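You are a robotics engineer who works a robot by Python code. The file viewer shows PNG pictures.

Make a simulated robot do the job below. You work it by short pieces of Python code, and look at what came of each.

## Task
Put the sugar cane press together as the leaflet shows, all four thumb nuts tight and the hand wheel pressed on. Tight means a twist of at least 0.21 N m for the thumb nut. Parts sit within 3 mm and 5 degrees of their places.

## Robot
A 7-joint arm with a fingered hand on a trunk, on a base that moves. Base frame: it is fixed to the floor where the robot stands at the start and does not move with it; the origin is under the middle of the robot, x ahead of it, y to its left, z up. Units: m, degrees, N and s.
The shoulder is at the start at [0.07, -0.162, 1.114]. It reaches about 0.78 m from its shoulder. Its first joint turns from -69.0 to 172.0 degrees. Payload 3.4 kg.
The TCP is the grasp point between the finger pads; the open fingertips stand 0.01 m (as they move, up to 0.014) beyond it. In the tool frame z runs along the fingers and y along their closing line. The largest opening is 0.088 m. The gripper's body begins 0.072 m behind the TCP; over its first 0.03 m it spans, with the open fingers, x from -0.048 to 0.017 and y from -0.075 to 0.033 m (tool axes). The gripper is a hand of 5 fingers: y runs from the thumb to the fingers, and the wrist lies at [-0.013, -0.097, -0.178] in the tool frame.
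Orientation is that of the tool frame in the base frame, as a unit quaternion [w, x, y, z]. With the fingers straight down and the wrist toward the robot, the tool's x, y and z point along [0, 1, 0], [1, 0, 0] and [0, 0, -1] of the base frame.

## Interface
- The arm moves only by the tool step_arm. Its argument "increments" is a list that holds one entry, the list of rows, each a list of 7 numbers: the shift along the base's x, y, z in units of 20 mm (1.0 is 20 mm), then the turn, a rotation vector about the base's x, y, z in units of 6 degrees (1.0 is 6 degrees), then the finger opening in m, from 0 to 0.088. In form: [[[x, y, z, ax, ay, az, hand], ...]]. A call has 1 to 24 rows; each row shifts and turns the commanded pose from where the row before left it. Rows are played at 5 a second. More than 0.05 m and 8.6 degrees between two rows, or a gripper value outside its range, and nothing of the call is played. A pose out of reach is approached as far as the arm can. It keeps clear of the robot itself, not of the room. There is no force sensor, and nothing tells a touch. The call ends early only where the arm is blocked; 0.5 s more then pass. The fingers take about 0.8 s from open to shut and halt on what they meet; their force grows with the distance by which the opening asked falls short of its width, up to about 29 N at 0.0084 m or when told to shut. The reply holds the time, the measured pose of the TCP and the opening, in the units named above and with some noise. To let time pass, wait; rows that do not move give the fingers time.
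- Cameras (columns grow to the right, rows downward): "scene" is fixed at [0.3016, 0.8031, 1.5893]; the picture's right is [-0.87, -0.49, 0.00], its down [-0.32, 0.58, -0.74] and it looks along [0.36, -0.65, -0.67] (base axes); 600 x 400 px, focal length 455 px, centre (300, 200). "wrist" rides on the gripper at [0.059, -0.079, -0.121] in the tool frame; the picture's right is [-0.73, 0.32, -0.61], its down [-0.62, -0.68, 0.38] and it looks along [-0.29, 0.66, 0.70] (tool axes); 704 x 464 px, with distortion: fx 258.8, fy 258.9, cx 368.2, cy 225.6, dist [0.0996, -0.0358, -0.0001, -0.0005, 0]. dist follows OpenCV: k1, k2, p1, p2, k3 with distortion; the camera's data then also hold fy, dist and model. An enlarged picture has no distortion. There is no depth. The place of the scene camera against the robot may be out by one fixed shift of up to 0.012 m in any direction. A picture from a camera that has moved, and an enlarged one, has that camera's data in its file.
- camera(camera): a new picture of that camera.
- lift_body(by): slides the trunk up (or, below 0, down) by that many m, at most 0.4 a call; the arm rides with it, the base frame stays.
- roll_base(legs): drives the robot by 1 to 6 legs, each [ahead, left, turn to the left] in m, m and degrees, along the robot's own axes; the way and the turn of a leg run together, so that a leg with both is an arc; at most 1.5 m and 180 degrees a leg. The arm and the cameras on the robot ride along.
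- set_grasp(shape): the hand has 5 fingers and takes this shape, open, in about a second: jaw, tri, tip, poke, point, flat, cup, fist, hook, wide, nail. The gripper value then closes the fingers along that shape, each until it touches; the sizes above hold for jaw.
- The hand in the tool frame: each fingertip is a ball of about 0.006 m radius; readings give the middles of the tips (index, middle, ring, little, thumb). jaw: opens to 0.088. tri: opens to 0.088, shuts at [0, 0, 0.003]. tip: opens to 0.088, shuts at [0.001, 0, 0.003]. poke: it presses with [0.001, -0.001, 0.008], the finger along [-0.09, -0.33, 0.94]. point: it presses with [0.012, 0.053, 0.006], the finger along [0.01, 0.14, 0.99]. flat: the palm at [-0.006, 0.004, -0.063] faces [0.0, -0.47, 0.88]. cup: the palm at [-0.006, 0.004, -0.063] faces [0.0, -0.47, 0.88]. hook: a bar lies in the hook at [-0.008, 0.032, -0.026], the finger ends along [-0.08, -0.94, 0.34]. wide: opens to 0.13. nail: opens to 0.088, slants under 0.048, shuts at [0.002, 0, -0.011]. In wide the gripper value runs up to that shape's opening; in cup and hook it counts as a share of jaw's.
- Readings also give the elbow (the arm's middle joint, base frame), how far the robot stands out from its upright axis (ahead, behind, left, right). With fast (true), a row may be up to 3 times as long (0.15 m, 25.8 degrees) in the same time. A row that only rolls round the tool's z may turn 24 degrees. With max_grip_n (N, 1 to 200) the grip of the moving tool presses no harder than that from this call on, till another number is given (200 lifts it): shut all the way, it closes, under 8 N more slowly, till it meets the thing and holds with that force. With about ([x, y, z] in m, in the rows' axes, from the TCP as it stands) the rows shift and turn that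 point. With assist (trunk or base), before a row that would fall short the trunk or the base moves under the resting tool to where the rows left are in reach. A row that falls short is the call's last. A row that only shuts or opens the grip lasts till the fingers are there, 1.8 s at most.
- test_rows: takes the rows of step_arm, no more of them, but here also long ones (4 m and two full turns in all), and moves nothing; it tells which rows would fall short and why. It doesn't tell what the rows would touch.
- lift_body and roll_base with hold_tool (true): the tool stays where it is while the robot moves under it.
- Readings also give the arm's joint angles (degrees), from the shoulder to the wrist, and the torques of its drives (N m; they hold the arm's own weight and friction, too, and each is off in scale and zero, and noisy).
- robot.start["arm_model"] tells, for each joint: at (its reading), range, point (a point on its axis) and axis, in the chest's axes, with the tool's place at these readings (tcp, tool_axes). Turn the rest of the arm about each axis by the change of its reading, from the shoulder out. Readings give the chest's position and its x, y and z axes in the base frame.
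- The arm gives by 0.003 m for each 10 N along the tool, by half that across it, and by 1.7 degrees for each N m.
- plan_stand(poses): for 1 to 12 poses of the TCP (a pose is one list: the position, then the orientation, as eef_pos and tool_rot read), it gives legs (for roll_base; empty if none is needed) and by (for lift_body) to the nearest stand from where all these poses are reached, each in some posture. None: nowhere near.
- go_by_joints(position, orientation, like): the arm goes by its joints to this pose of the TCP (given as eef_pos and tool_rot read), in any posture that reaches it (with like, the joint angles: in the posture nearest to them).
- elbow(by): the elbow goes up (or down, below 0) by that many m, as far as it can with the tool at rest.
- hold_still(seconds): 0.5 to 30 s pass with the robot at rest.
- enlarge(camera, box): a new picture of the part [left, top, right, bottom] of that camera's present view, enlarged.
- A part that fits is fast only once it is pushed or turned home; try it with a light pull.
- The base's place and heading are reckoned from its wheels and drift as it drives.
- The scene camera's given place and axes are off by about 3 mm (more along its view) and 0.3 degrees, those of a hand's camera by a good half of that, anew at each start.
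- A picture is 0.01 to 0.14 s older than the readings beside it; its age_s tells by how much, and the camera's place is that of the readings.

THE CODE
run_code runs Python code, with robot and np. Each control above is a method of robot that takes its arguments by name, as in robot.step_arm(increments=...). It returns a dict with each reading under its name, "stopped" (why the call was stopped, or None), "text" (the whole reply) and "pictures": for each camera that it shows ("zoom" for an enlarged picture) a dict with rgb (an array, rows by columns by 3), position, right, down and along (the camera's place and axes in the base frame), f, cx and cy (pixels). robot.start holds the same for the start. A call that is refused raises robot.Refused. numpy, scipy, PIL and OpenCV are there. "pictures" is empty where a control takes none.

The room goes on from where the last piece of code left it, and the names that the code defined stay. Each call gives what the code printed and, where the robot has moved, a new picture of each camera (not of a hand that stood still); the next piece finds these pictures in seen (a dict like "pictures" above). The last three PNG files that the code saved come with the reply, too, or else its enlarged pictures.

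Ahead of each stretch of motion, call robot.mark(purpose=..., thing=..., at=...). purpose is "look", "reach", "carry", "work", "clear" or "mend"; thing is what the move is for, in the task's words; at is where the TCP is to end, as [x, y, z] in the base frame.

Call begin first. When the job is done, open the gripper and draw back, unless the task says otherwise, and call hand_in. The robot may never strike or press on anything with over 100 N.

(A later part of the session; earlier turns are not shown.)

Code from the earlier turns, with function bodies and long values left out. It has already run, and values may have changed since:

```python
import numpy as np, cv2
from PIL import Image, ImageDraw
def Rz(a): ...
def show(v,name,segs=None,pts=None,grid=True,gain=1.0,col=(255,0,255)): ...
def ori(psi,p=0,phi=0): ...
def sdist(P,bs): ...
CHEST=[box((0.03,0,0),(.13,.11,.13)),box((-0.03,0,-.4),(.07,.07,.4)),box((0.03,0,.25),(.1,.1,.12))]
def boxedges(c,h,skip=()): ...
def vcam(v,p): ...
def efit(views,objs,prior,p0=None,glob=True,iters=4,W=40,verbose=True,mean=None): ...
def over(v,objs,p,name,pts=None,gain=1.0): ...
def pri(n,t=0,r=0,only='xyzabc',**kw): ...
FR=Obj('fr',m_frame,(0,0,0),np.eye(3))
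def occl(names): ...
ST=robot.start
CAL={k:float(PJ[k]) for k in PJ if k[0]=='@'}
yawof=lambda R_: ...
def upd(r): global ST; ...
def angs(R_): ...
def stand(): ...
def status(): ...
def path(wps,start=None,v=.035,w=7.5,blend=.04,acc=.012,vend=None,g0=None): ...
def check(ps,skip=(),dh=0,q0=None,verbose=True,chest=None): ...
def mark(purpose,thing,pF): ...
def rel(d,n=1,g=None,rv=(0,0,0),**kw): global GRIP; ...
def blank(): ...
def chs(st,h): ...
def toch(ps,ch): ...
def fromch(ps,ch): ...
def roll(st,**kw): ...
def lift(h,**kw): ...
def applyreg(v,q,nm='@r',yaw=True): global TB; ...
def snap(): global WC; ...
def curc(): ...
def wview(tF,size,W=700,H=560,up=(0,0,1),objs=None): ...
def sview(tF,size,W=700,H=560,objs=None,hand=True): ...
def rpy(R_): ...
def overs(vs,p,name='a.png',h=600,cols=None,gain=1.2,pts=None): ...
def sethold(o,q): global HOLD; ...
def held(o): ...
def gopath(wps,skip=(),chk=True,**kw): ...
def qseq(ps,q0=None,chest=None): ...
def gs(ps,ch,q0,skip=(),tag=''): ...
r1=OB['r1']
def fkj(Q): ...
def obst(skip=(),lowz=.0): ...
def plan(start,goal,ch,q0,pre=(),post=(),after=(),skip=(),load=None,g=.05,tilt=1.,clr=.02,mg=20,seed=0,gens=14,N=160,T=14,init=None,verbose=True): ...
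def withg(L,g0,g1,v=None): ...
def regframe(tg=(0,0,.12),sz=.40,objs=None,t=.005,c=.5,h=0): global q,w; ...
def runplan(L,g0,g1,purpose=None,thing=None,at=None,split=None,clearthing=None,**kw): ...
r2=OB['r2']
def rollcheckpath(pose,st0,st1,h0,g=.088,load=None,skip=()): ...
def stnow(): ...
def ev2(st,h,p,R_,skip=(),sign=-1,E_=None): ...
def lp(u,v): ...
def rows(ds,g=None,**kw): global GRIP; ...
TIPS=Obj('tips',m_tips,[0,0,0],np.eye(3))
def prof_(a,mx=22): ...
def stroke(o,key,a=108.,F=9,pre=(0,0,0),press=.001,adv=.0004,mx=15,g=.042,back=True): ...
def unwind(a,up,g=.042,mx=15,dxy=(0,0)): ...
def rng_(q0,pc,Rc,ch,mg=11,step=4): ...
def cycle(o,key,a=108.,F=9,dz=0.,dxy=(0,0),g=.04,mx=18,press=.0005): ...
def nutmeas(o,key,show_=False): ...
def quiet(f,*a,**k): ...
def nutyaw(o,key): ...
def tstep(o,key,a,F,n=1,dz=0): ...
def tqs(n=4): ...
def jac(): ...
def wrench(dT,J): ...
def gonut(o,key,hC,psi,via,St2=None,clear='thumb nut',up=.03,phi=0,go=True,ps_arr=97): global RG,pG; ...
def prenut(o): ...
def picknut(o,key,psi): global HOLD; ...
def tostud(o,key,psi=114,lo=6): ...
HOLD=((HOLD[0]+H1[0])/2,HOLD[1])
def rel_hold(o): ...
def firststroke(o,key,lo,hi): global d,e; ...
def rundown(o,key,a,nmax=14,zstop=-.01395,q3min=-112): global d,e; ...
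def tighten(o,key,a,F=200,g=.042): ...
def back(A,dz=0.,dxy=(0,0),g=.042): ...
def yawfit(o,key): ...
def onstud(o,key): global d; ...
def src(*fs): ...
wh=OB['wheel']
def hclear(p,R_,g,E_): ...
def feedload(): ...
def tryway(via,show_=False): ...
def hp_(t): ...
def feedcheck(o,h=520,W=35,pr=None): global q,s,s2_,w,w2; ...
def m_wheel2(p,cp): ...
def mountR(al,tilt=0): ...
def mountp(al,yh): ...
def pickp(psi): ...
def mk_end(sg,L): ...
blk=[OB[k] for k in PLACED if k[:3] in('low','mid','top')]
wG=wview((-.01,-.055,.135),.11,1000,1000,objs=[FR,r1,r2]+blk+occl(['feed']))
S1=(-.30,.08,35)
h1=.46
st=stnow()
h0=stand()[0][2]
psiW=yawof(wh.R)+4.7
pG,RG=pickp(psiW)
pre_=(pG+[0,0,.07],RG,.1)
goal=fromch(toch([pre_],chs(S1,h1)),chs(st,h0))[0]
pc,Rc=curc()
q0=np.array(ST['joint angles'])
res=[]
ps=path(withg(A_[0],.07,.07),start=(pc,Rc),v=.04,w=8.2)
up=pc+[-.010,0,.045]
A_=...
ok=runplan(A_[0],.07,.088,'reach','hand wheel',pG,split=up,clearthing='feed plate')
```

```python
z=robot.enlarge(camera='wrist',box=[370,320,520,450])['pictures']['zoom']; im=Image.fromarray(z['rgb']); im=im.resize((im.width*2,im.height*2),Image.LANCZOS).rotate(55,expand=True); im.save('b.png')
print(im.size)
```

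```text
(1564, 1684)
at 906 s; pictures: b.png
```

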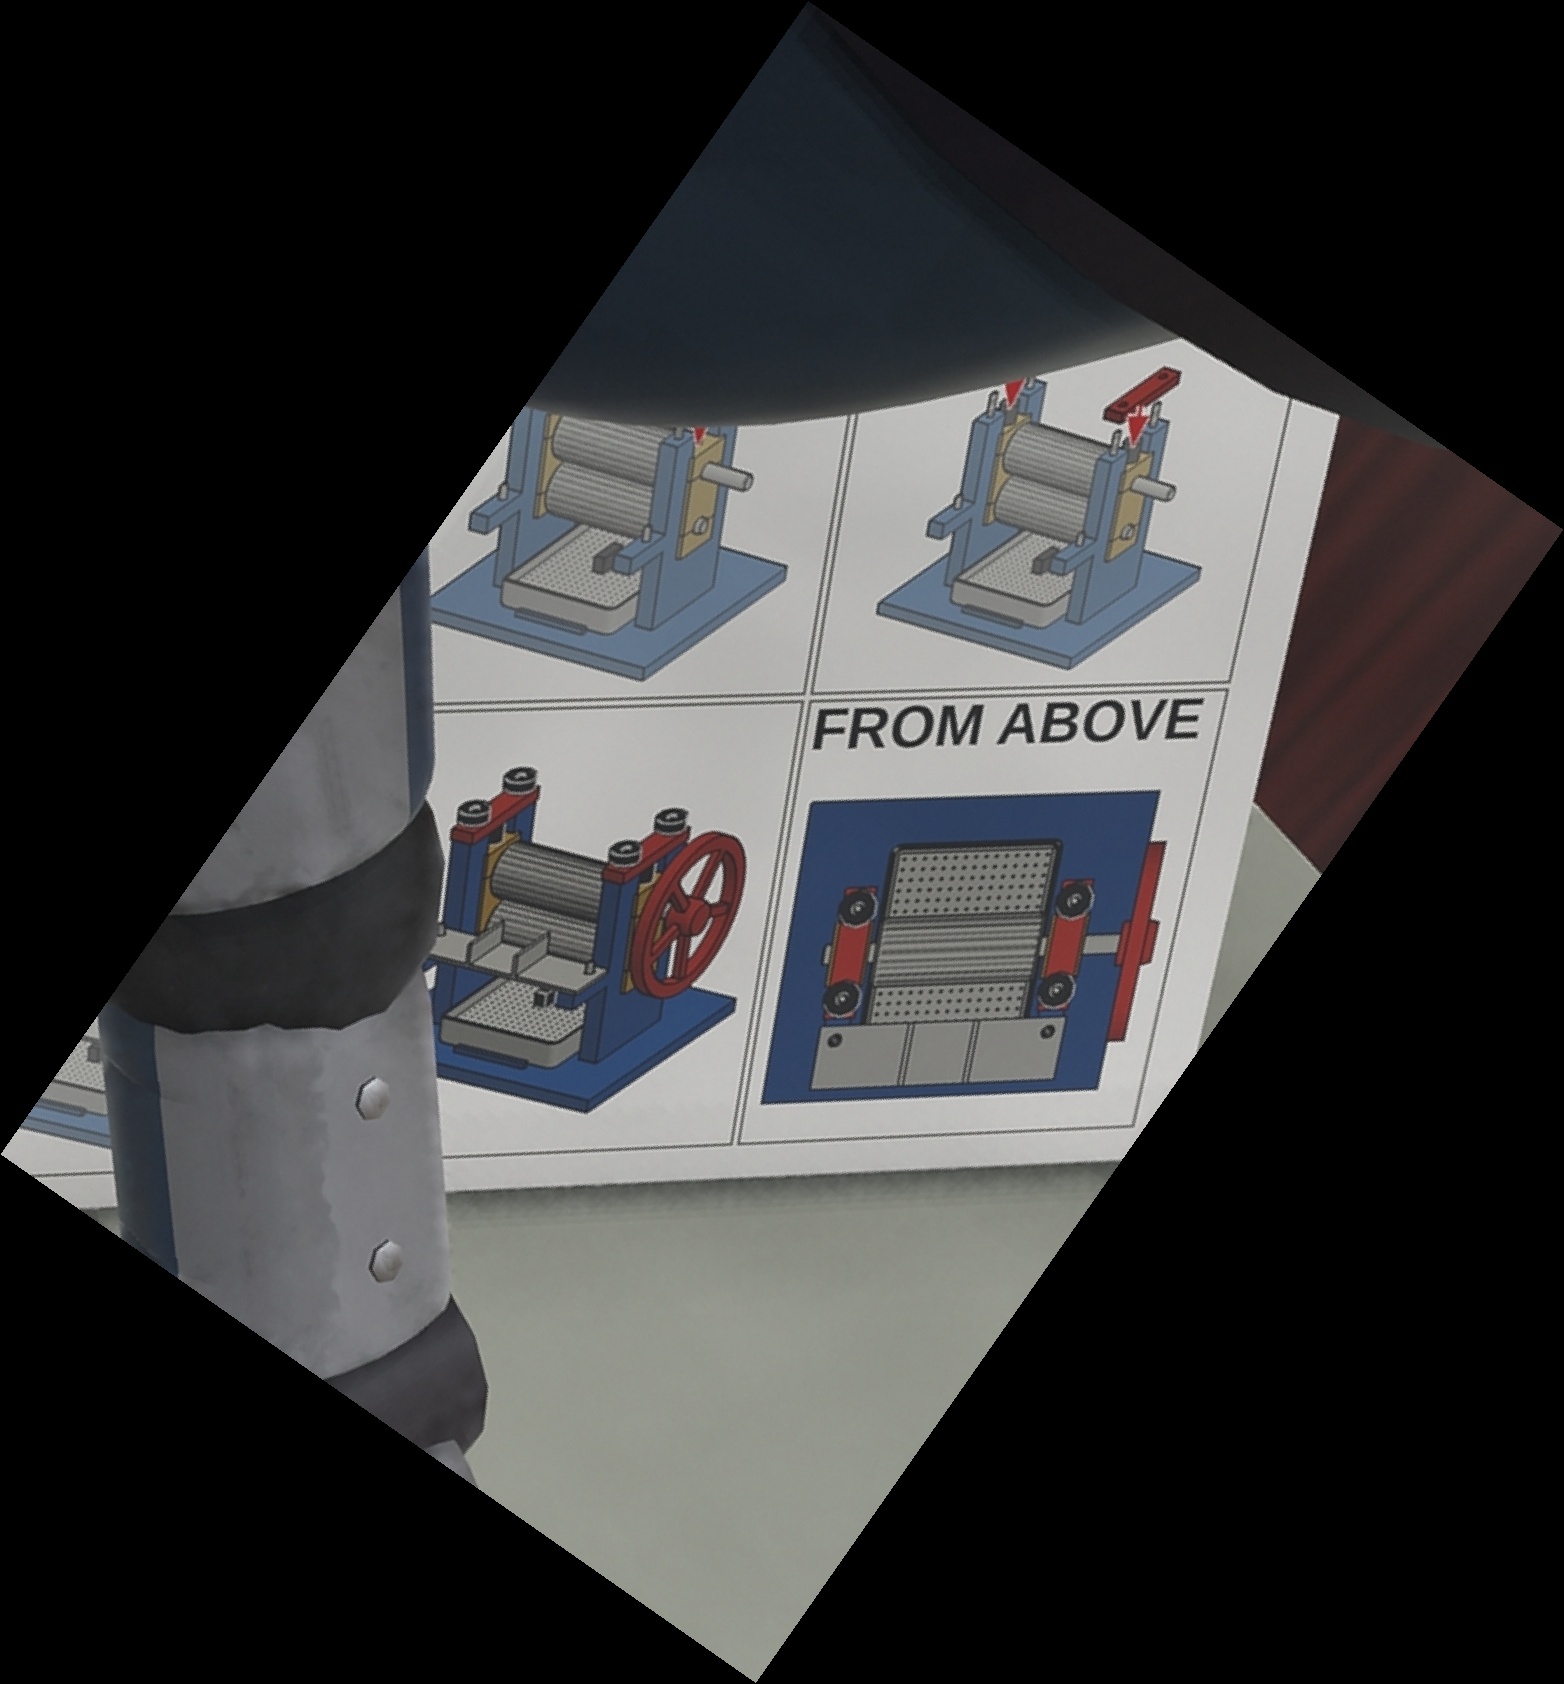

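```python
A=np.array(Image.open('b.png').convert('RGB'))
srcp=np.float32([(811,802),(1160,790),(1098,1089),(762,1104)]); k=4.0
dst=np.float32([(-134.2,-119),(134.2,-119),(134.2,119),(-134.2,119)])*k+np.float32([640,520])
Hm=cv2.getPerspectiveTransform(srcp,dst); B=cv2.warpPerspective(A,Hm,(1360,1040),flags=cv2.INTER_CUBIC)
im=Image.fromarray(B[330:720,560:1360]).resize((1600,780),Image.LANCZOS); dr=ImageDraw.Draw(im)
for mm in range(60,175,5):
    x=(640+mm*k-560)*2; dr.line([(x,0),(x,14 if mm%10 else 26)],fill=(255,255,0)); 
    if mm%10==0: dr.text((x+2,28),str(mm),fill=(255,255,0))
im.save('a.png')
Hm2=np.array([[1,0,900.],[0,1,100],[0,0,1]])@Hm; B2=cv2.warpPerspective(A,Hm2,(1100,1200),flags=cv2.INTER_CUBIC); Image.fromarray(B2[100:900,200:1000]).save('c.png')
```

```text
at 906 s; pictures: a.png, c.png
```

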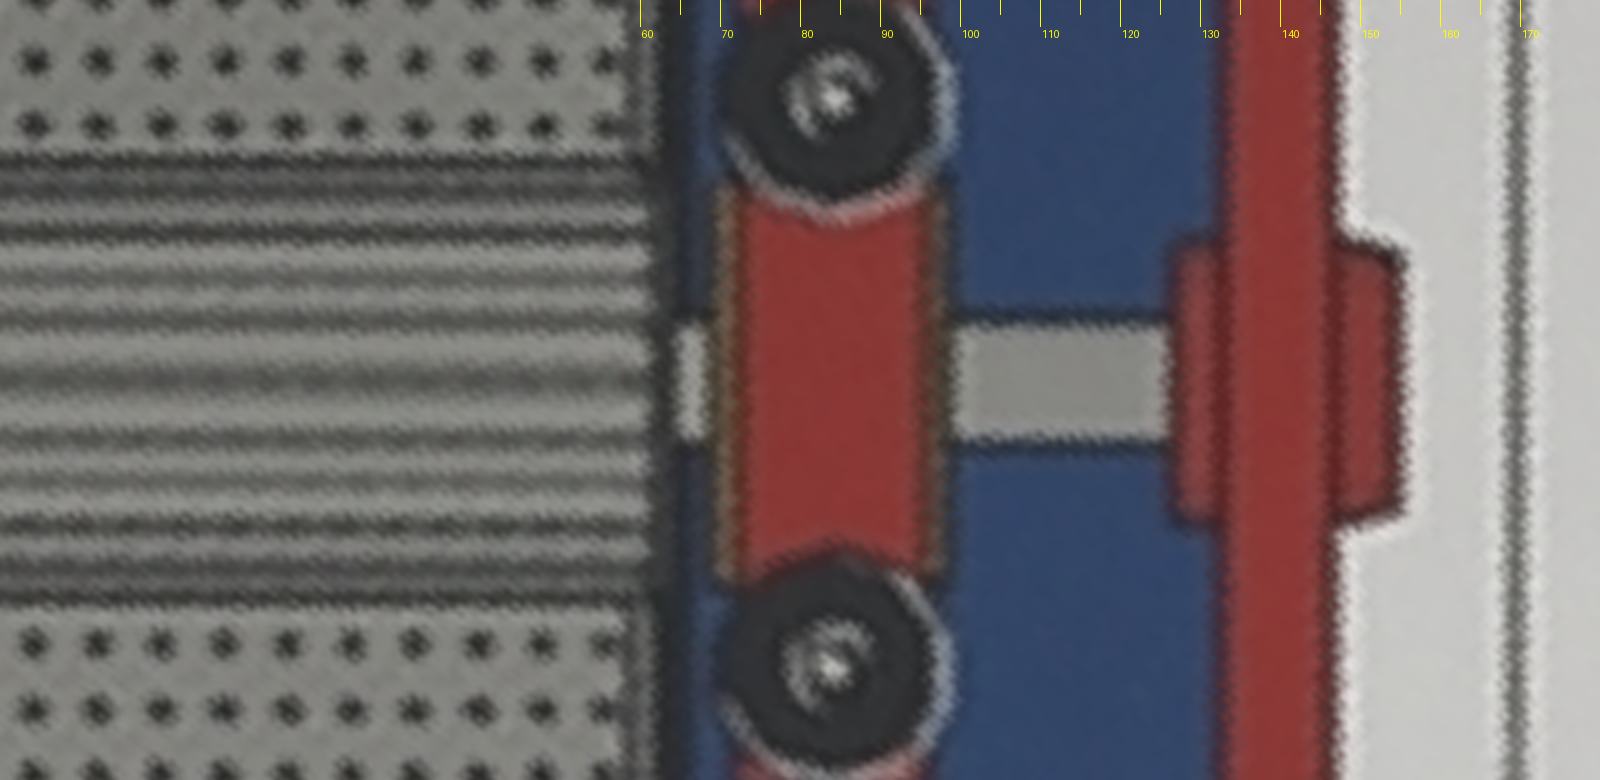

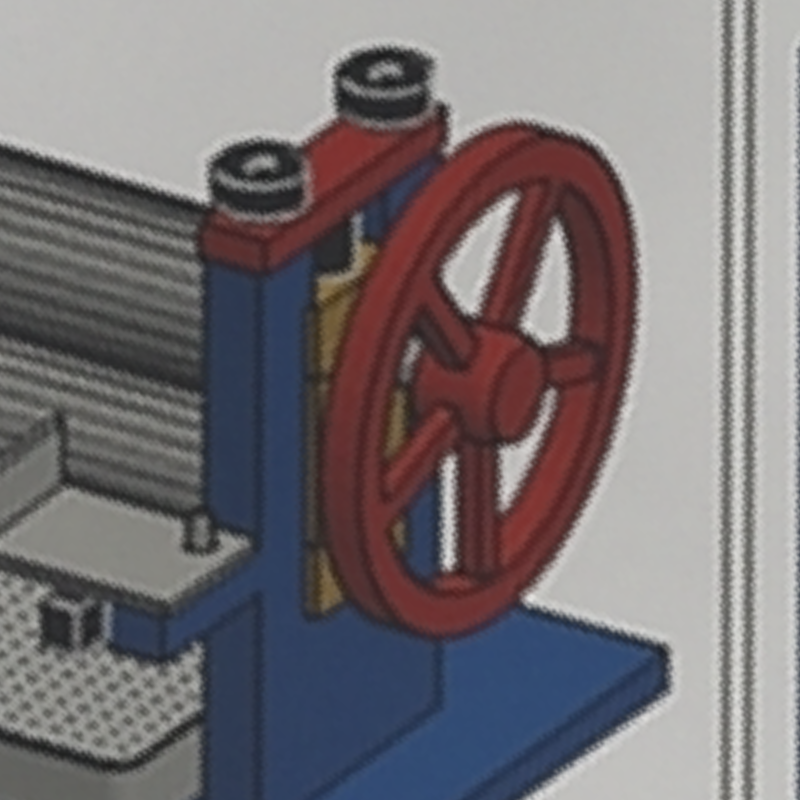

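```python
rollcheckpath(curc(),stnow(),S1,stand()[0][2],g=.13)
roll(S1); snap(); status()
w=wview(wh.t+[0,0,.012],.26,900,800,objs=[wh]); q=efit([w],None,pri('@r',.01,.15,z=.003,c=1.),p0=CAL,W=60); overs([w],q,h=600)
```

```text
drive clearance [0.094 0.08  0.061 0.046 0.05  0.078 0.108 0.122 0.111 0.1   0.092]
t 908.4 tcp [0.34   0.1852 0.2045] ang [45.13 -0.    0.  ] open 0.1301 q [43.5, 46.1, -51.0, 74.5, 52.8, -47.3, 12.4] elbow [ 0.107 -0.089  0.426] chest [-0.299  0.077  0.581] 35.0 stopped None
n 1508 inl 0.93 @r_x=0.68(0.59) @r_y=0.15(0.65) @r_z=1.03(0.24) @r_a=-0.04(0.11) @r_b=-0.10(0.11) @r_c=0.12(0.10)
at 908 s; pictures: scene, wrist, a.png
```

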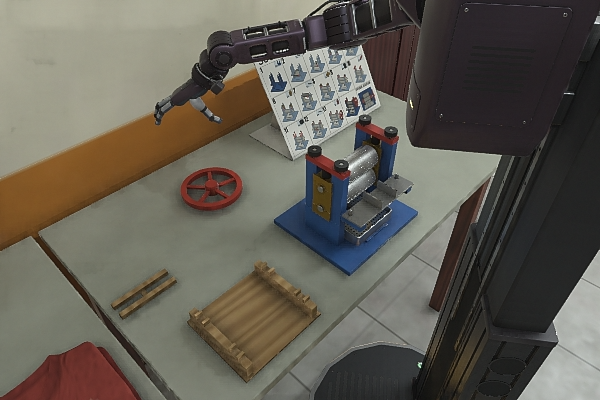

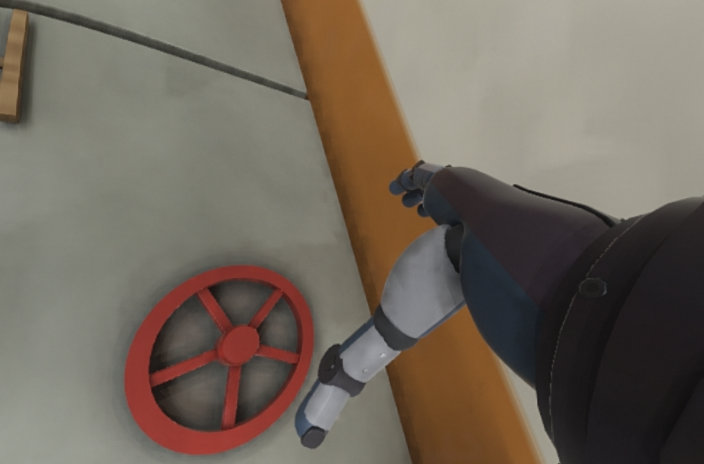

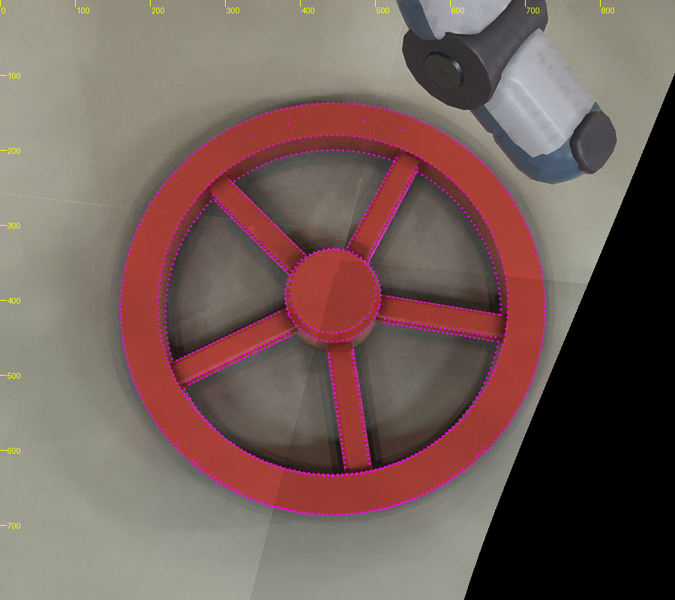

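```python
applyreg(w,q,yaw=False); st=stnow(); pc,Rc=curc(); q0=np.array(ST['joint angles']); h0=stand()[0][2]
E_=obst(['wheel'])
for h in(.46,.48,.50,.52):
    ch=chs(st,h); s0=(pc-[0,0,h0-h],Rc); ps=path([(pG+[0,0,.04],RG,.1),(pG,RG,.1)],start=s0); Q=qseq(ps,q0,ch); _,_,PS,_=fkj(Q); PS=PS@ch[1].T+ch[0]
    u=np.linspace(0,1,12)[:,None,None]; fa=PS[:,3]*(1-u)+PS[:,5]*u; ua=PS[:,1]*(1-u)+PS[:,3]*u
    print(h,Q[-1].round(0),'elbow',PS[-1,3].round(3),'fore',(sdist(fa,E_).min()-.042).round(3),'upper',(sdist(ua,E_).min()-.055).round(3))
c,A=stand(); sv_=sview((-.15,0,.42),.75,1000,800,objs=[FR])
sg=[]
for b in CHEST:
    for e_ in boxedges(b[0],b[1]): sg.append([A@np.array(e_[0])+c,A@np.array(e_[1])+c])
show(vcam(sv_,CAL)|{'rgb':sv_['rgb']},'b.png',segs=sg,gain=1.3)
```

```text
reg: tcp moved [0.9 0.3 1.2] tilt -0.04 -0.1 yaw 0.12
0.46 [ 42.  39. -55.  60.  55. -36.   6.] elbow [ 0.102 -0.057  0.282] fore 0.028 upper 0.015
0.48 [ 41.  37. -54.  54.  57. -34.   1.] elbow [ 0.097 -0.045  0.294] fore 0.038 upper 0.025
0.5 [ 41.  33. -53.  48.  60. -31.  -5.] elbow [ 0.093 -0.031  0.306] fore 0.052 upper 0.039
0.52 [ 41.  30. -53.  39.  66. -27. -13.] elbow [ 0.09  -0.012  0.322] fore 0.068 upper 0.055
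at 908 s; pictures: b.png
```

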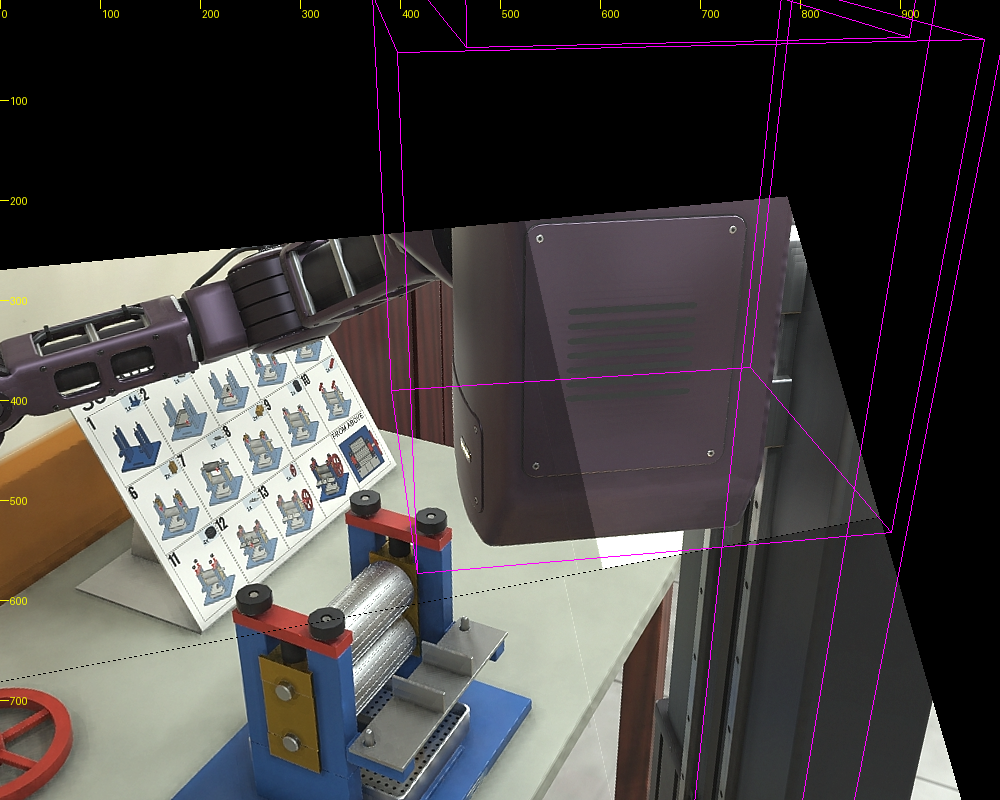

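```python
lift(.51); snap()
ok=gopath([(pG+[0,0,.042],RG,.112)],['wheel'],v=.03)
status(); print(ST['fingertips'])
w=wview(wh.t+[0,0,.012],.20,1000,900,objs=[wh]); s=sview(wh.t+[0,0,.03],.24,800,700,objs=[wh]); q=efit([w],None,{**pri('@r',.004,.15,z=.003),**pri('wheel',0,.5,'c')},p0=CAL,W=45); overs([w,s],q,h=600)
```

```text
rows 5 margin 34 bad [] {'fing': (0.0475, 'table', 5), 'arm': (0.0514, 'nut20', 5), 'wrist': (0.2059, 'wall1', 5)} q [ 42.  38. -54.  57.  56. -35.   3.]
  miss cam [-1.4  0.   0.5] eef [-3.   2.1  0. ] deg [ 0.06  0.04 -0.2 ]
t 911.4 tcp [0.3384 0.1911 0.0565] ang [45.13 -0.    0.  ] open 0.113 q [40.3, 38.0, -52.4, 58.7, 53.7, -36.1, 4.6] elbow [ 0.096 -0.052  0.325] chest [-0.299  0.077  0.512] 35.0 stopped None
[[0.0044, 0.0612, -0.0054], [-0.0086, 0.0624, -0.0041], [-0.0223, 0.0617, -0.007], [-0.0369, 0.0587, -0.0252], [-0.0008, -0.0612, -0.0047]]
n 1590 inl 0.85 @r_x=-1.53(0.20) @r_y=-0.04(0.29) @r_z=-0.27(0.15) @r_a=-0.00(0.07) @r_b=-0.02(0.07) @r_c=0.00(0.14) wheel_c=-0.01(0.16)
at 911 s; pictures: scene, wrist, a.png
```

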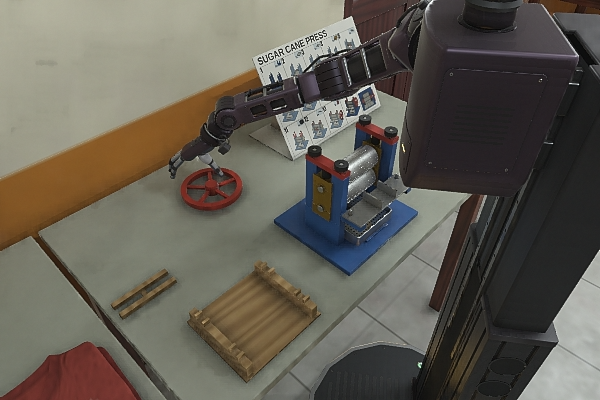

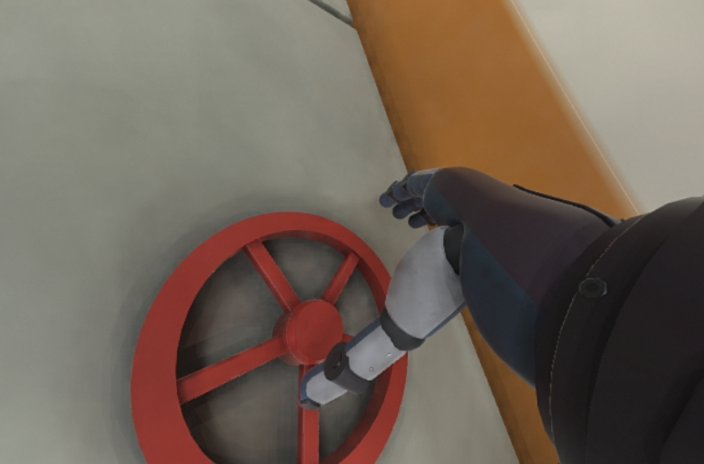

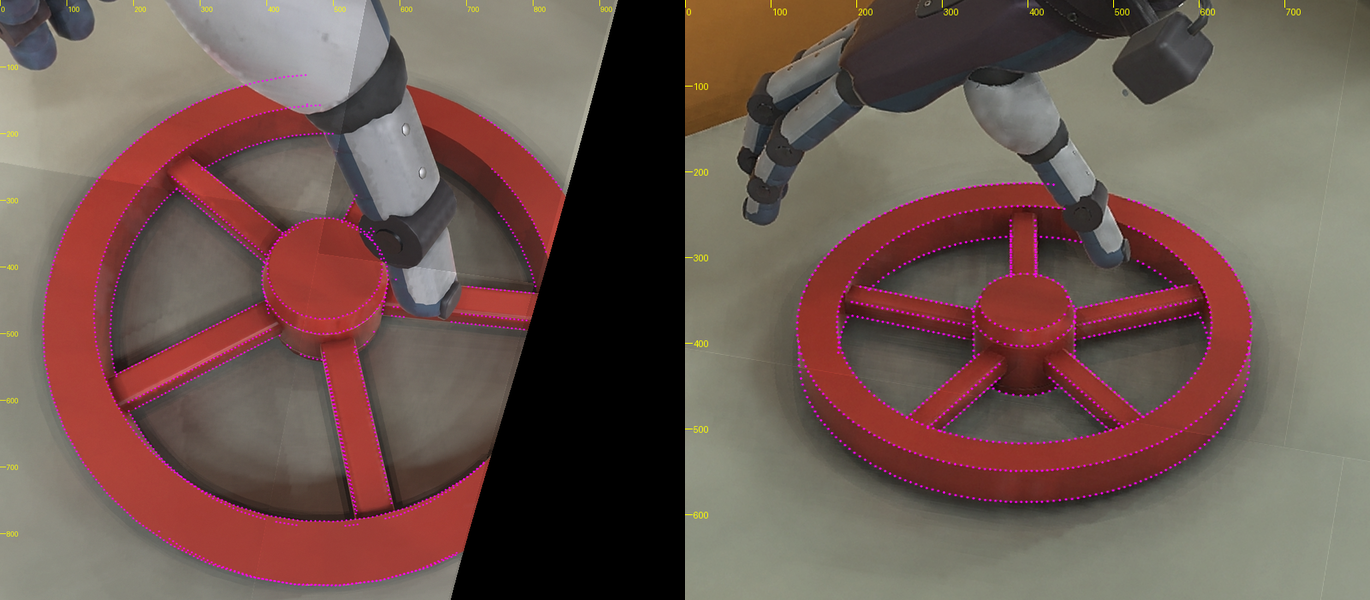

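```python
applyreg(w,q,yaw=False); wh.t,wh.R=wh.pose(q)
RG=ori(yawof(wh.R)+4.2,-1,3); Rf=ori(yawof(wh.R)+4.2)
pG=wh.t-Rf@np.array([-.003,-.0248,0])+[0,0,.0098]; print(pG)
mark('reach','hand wheel',pG)
gopath([(pG+[0,0,.024],RG,.128),(pG,RG,.128)],['wheel'],v=.016,acc=.008); T0=np.array(ST['joint torques']); print(ST['fingertips'])
w=wview(wh.t+[0,0,.012],.17,1000,900,objs=[wh,TIPS]); s=sview(wh.t+[0.02,0.02,.02],.18,900,700,objs=[wh,TIPS]); q=efit([w],None,{**pri('@r',.003,.15,z=.002),**pri('wheel',0,.5,'c')},p0=CAL,W=45); overs([w,s],q,h=600)
applyreg(w,q,yaw=False); pc,Rc=curc(); print('tips in wheel frame',[(lambda v:(round(np.hypot(v[0],v[1])*1000,1),round(np.degrees(np.arctan2(v[1],v[0])),1),round(v[2]*1000,1)))(wh.R.T@(pc+Rc@np.array(t_)-wh.t)) for t_ in ST['fingertips']])
```

```text
reg: tcp moved [-1.5 -0.  -0.2] tilt -0.0 -0.02 yaw 0.0
[0.3365 0.1852 0.0098]
rows 5 margin 38 bad [] {'fing': (-0.0009, 'table', 5), 'arm': (0.0459, 'nut20', 3), 'wrist': (0.1485, 'leaf', 5)} q [ 42.  31. -55.  40.  72. -29. -16.]
  miss cam [-0.9 -1.  -1.8] eef [-0.3  0.4 -2.3] deg [-0.04  0.01  0.27]
[[0.0055, 0.0695, -0.0104], [-0.0091, 0.0697, -0.0109], [-0.0235, 0.0712, -0.0134], [-0.0379, 0.0647, -0.0308], [0.0003, -0.0697, -0.0121]]
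n 1525 inl 0.71 @r_x=1.39(0.13) @r_y=-0.56(0.23) @r_z=0.85(0.12) @r_a=0.02(0.05) @r_b=0.03(0.06) @r_c=-0.00(0.14) wheel_c=-0.02(0.16)
reg: tcp moved [ 1.3 -0.5  0.8] tilt 0.02 0.03 yaw -0.0
tips in wheel frame [(np.float64(94.0), np.float64(8.4), np.float64(18.2)), (np.float64(94.3), np.float64(-0.5), np.float64(18.0)), (np.float64(98.1), np.float64(-8.9), np.float64(19.7)), (np.float64(97.0), np.float64(-18.6), np.float64(36.4)), (np.float64(45.4), np.float64(-177.0), np.float64(22.2))]
at 913 s; pictures: scene, wrist, a.png
```

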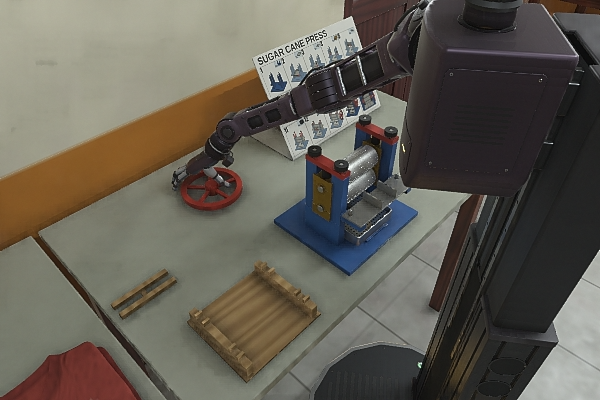

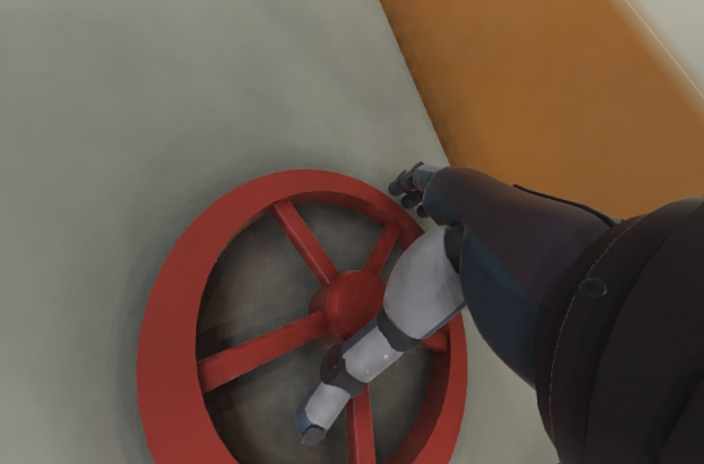

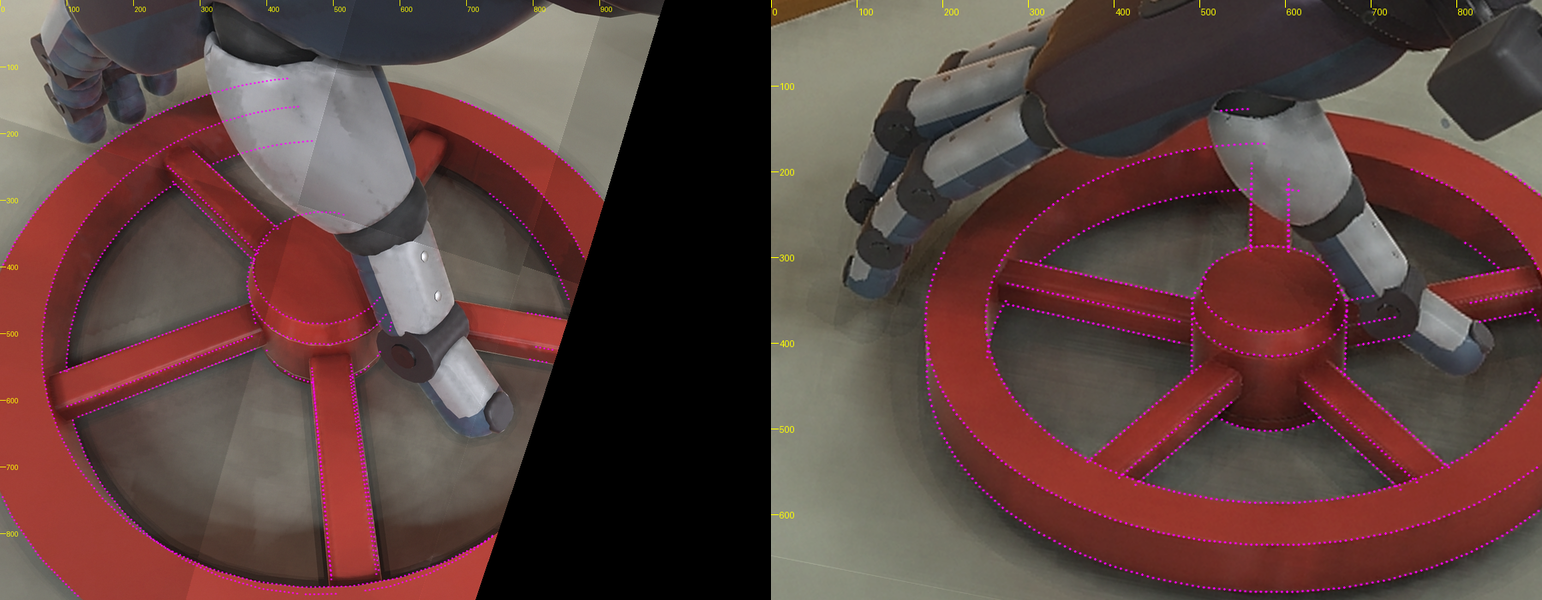

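```python
rel([0,0,0],1,g=0.,max_grip_n=28); snap(); print(ST['gripper_width'],ST['fingertips'],wrench(np.array(ST['joint torques'])-T0,jac())[0].round(2))
def tipsw(o):
    pc,Rc=curc(); print('tips r,az,z',[(lambda v:(round(float(np.hypot(v[0],v[1]))*1000,1),round(float(np.degrees(np.arctan2(v[1],v[0]))),1),round(float(v[2])*1000,1)))(o.R.T@(pc+Rc@np.array(t_)-o.t)) for t_ in ST['fingertips']])
def wheelhand(o,pr=None,h=600,sz=.17,W=45):
    global w,s,q
    w=wview(o.t+o.R@[0,0,.012],sz,1000,900,objs=[o,TIPS]); s=sview(o.t+o.R@[0.02,0,.02],sz*1.15,900,700,objs=[o,TIPS])
    q=efit([w,s],None,{**pri('@r',.0015,.1),**(pr or pri('wheel',.003,2))},p0=CAL,W=W); overs([w,s],q,h=h); applyreg(w,q,yaw=False); sethold(o,q); held(o); print(o.t,rpy(o.R),'hold',HOLD[0],np.degrees(HOLD[1][:2,2]).round(2)); tipsw(o)
wheelhand(wh)
```

```text
0.0999 [[0.0051, 0.0541, 0.0008], [-0.0091, 0.0528, 0.0021], [-0.0228, 0.0486, 0.001], [-0.036, 0.0453, -0.014], [-0.0002, -0.0583, -0.0033]] [-2.63 -3.23 -3.95 -0.01 -0.03 -0.1 ]
n 2774 inl 0.84 @r_x=-0.60(0.42) @r_y=-0.66(0.30) @r_z=-1.18(0.46) @r_a=0.06(0.06) @r_b=0.00(0.07) @r_c=0.02(0.08) wheel_x=-4.39(0.45) wheel_y=-4.33(0.28) wheel_z=0.79(0.43) wheel_a=-1.62(0.05) wheel_b=1.38(0.05) wheel_c=0.47(0.08)
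reg: tcp moved [-0.6 -0.5 -1.2] tilt 0.06 0.0 yaw 0.02
[0.3166 0.1613 0.0008] [-0.33  2.1  41.04] hold [-0.0027 -0.0317  0.0114] [3.18 1.51]
tips r,az,z [(85.8, 9.0, 13.3), (84.5, -0.5, 11.1), (82.6, -10.3, 11.4), (83.8, -20.2, 25.5), (27.0, -179.4, 14.1)]
at 915 s; pictures: scene, wrist, a.png
```

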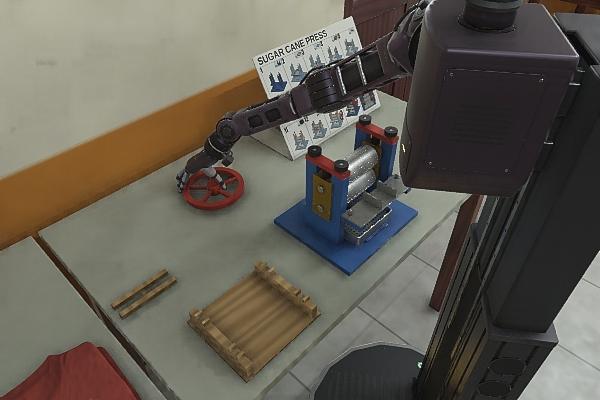

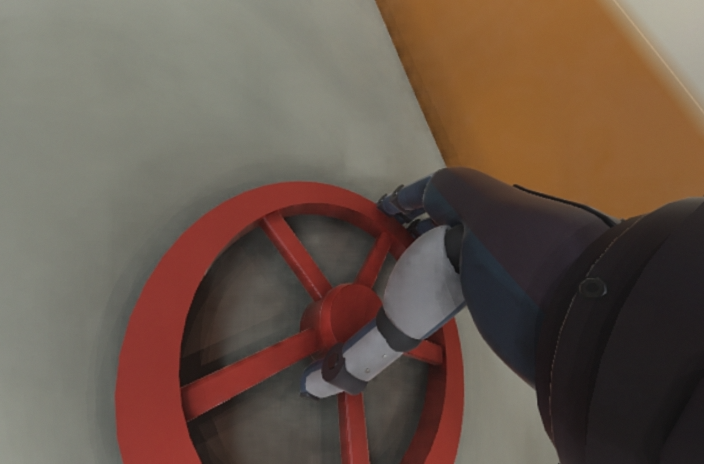

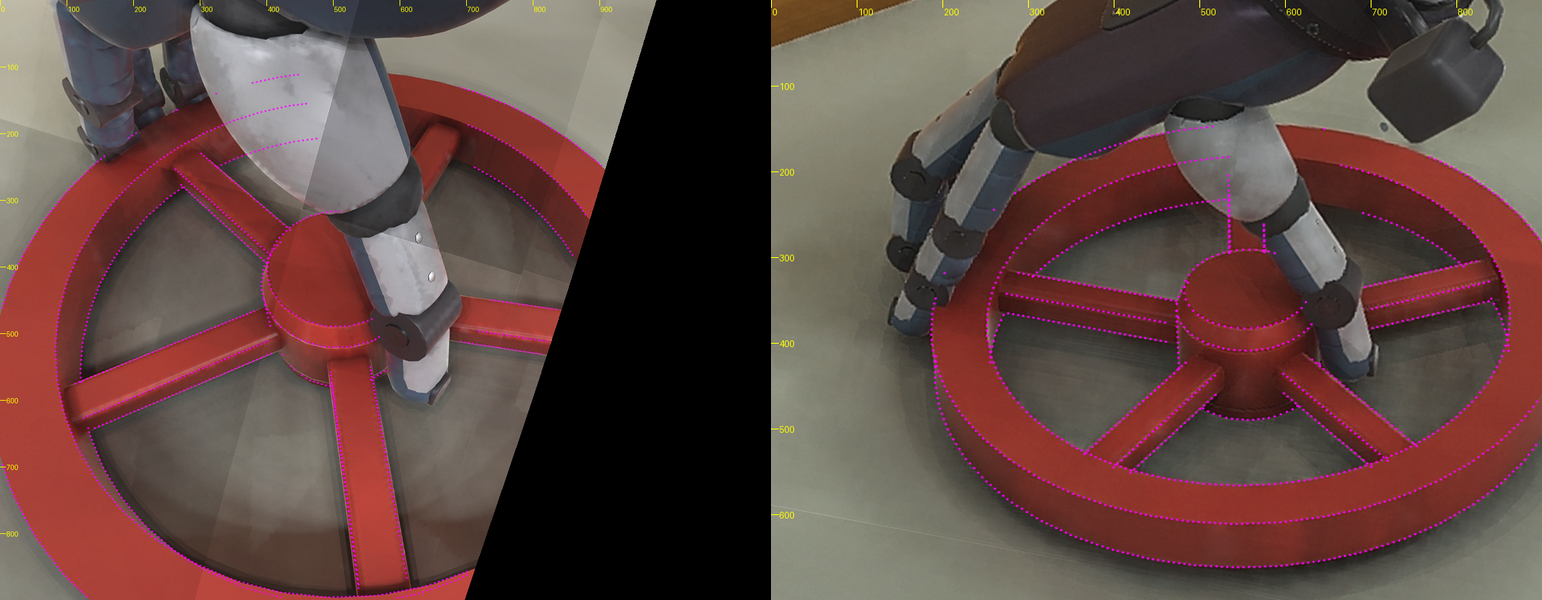

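```python
mark('carry','hand wheel',mountp(-13.3,-.1266)[0])
H0=(HOLD[0].copy(),HOLD[1].copy())
rows([(0,0,.005,0,0,0,0.),(0,0,.008,0,0,0,0.),(0,0,.008,0,0,0,0.),(0,0,.005,0,0,0,0.)])
print(ST['gripper_width'],ST['fingertips'],wrench(np.array(ST['joint torques'])-T0,jac())[0].round(2)); held(wh); wheelhand(wh)
```

```text
0.0957 [[0.0057, 0.0408, 0.0031], [-0.0088, 0.0434, 0.0031], [-0.0226, 0.0457, -0.0001], [-0.0361, 0.0417, -0.0136], [0.0003, -0.0547, -0.0029]] [ 0.86 -0.08 -0.35  0.04  0.    0.  ]
n 2802 inl 0.31 @r_x=-0.48(0.57) @r_y=-0.65(0.39) @r_z=-0.56(0.56) @r_a=-0.06(0.08) @r_b=0.01(0.09) @r_c=0.03(0.09) wheel_x=-0.89(0.57) wheel_y=-2.04(0.35) wheel_z=-9.17(0.54) wheel_a=2.04(0.07) wheel_b=-1.84(0.07) wheel_c=0.62(0.10)
reg: tcp moved [-0.5 -0.7 -0.6] tilt -0.06 0.01 yaw 0.03
[0.3153 0.1579 0.0141] [-0.06 -0.14 41.63] hold [-0.0038 -0.0327  0.0199] [ 3.06 -1.24]
tips r,az,z [(74.4, 10.2, 15.7), (76.7, -0.8, 14.9), (81.3, -10.6, 17.3), (82.4, -20.8, 30.1), (21.7, 175.9, 23.5)]
at 922 s; pictures: scene, wrist, a.png
```

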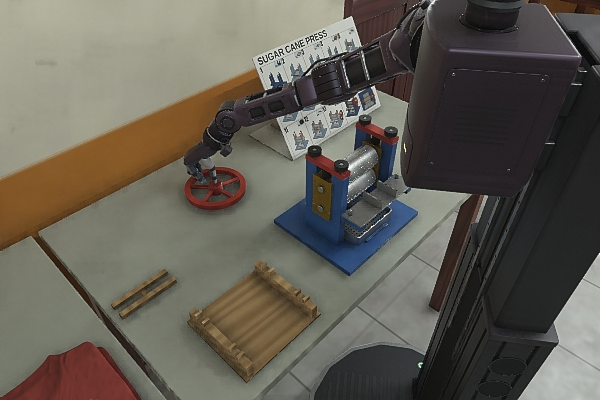

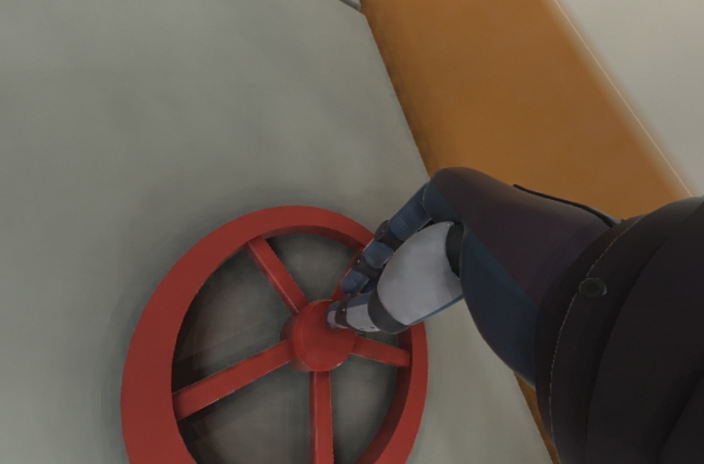

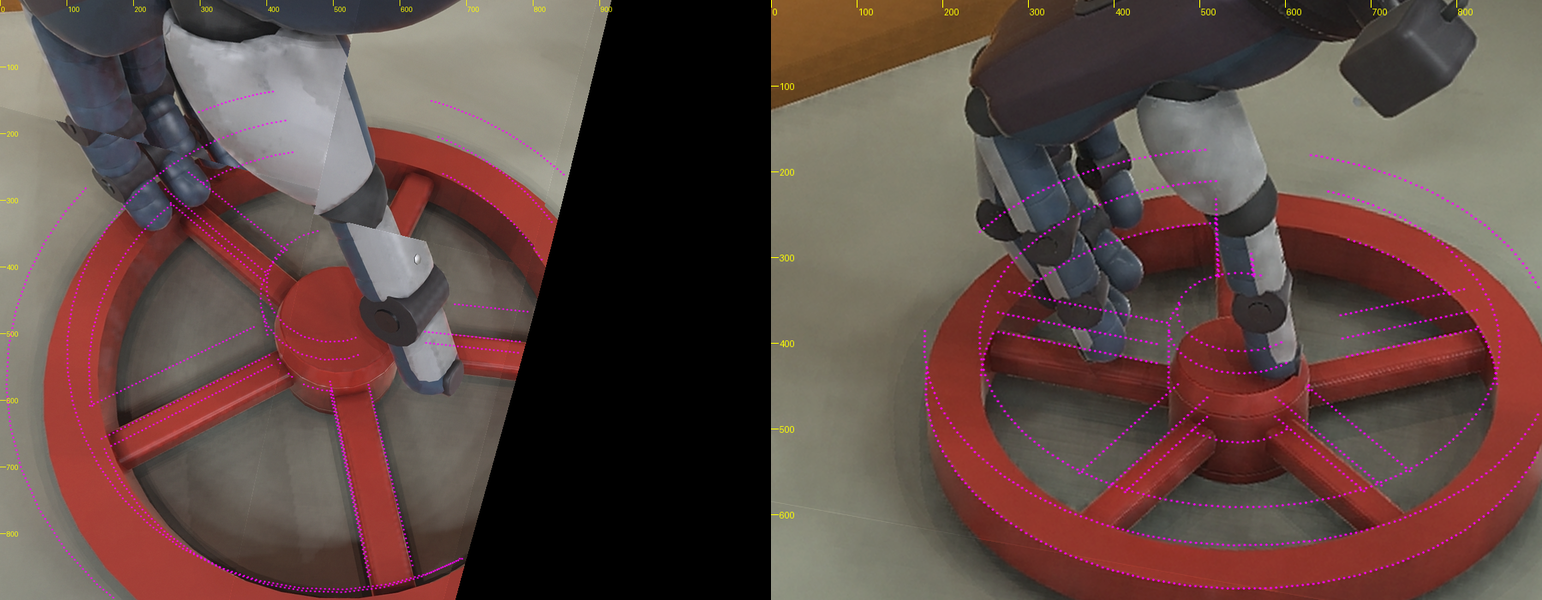

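```python
upd(robot.hold_still(seconds=.5)); snap(); print(ST['gripper_width'],ST['fingertips'])
wh.t=np.array([.3155,.159,0.]); wh.R=Rz(41.3)
w=wview(wh.t+[0,0,.012],.2,1000,900,objs=[wh,TIPS]); s=sview(wh.t+[0,0,.02],.2,900,700,objs=[wh,TIPS])
q=efit([w,s],None,{**pri('@r',.002,.1),**pri('wheel',.003,1.5,'xyc')},p0=CAL,W=60); overs([w,s],q,h=600); applyreg(w,q,yaw=False); wh.t,wh.R=wh.pose(q); print(wh.t,yawof(wh.R)); tipsw(wh)
st=stnow(); h0=stand()[0][2]; E_=obst(['wheel'])
for ph,da in((-25,9),(25,-9)):
    for k in(0,-1,1):
        R_=ori(yawof(wh.R)+72*k+da,0,ph); a=ev2(st,h0,wh.t+[0,0,.0225],R_,E_=E_,sign=0); print(ph,k,None if a is None else (round(a[1]),round(a[2],3),a[3].round(0),a[4]))
```

```text
0.0024 [[0.004, -0.009, -0.0016], [-0.008, -0.0061, -0.0009], [-0.0228, 0.001, 0.0], [-0.0354, 0.0036, -0.0105], [-0.0022, -0.012, 0.0]]
n 2734 inl 0.90 @r_x=0.54(0.19) @r_y=0.83(0.20) @r_z=0.59(0.13) @r_a=0.03(0.06) @r_b=0.03(0.07) @r_c=-0.03(0.08) wheel_x=0.16(0.04) wheel_y=-1.07(0.03) wheel_c=-0.34(0.08)
reg: tcp moved [0.5 0.8 0.6] tilt 0.03 0.03 yaw -0.03
[0.3157 0.1579 0.    ] 40.955148856637884
tips r,az,z [(27.2, 19.4, 36.6), (29.5, -5.3, 35.2), (41.1, -24.3, 33.4), (50.8, -35.9, 43.1), (23.2, 6.7, 34.7)]
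-25 0 (27, np.float64(0.087), array([  65.,   39., -120.,   71.,   10.,  -36.,   78.]), 12)
-25 -1 None
-25 1 (16, np.float64(0.078), array([  50.,   36.,  -83.,   28.,  146.,  -50., -141.]), 45)
25 0 (30, np.float64(0.059), array([ 44.,  44., -79.,  47., 134., -19., -32.]), 22)
25 -1 (19, np.float64(0.058), array([ 50.,  38., -94.,  69.,  16., -62., 152.]), 7)
25 1 None
at 922 s; pictures: scene, wrist, a.png
```

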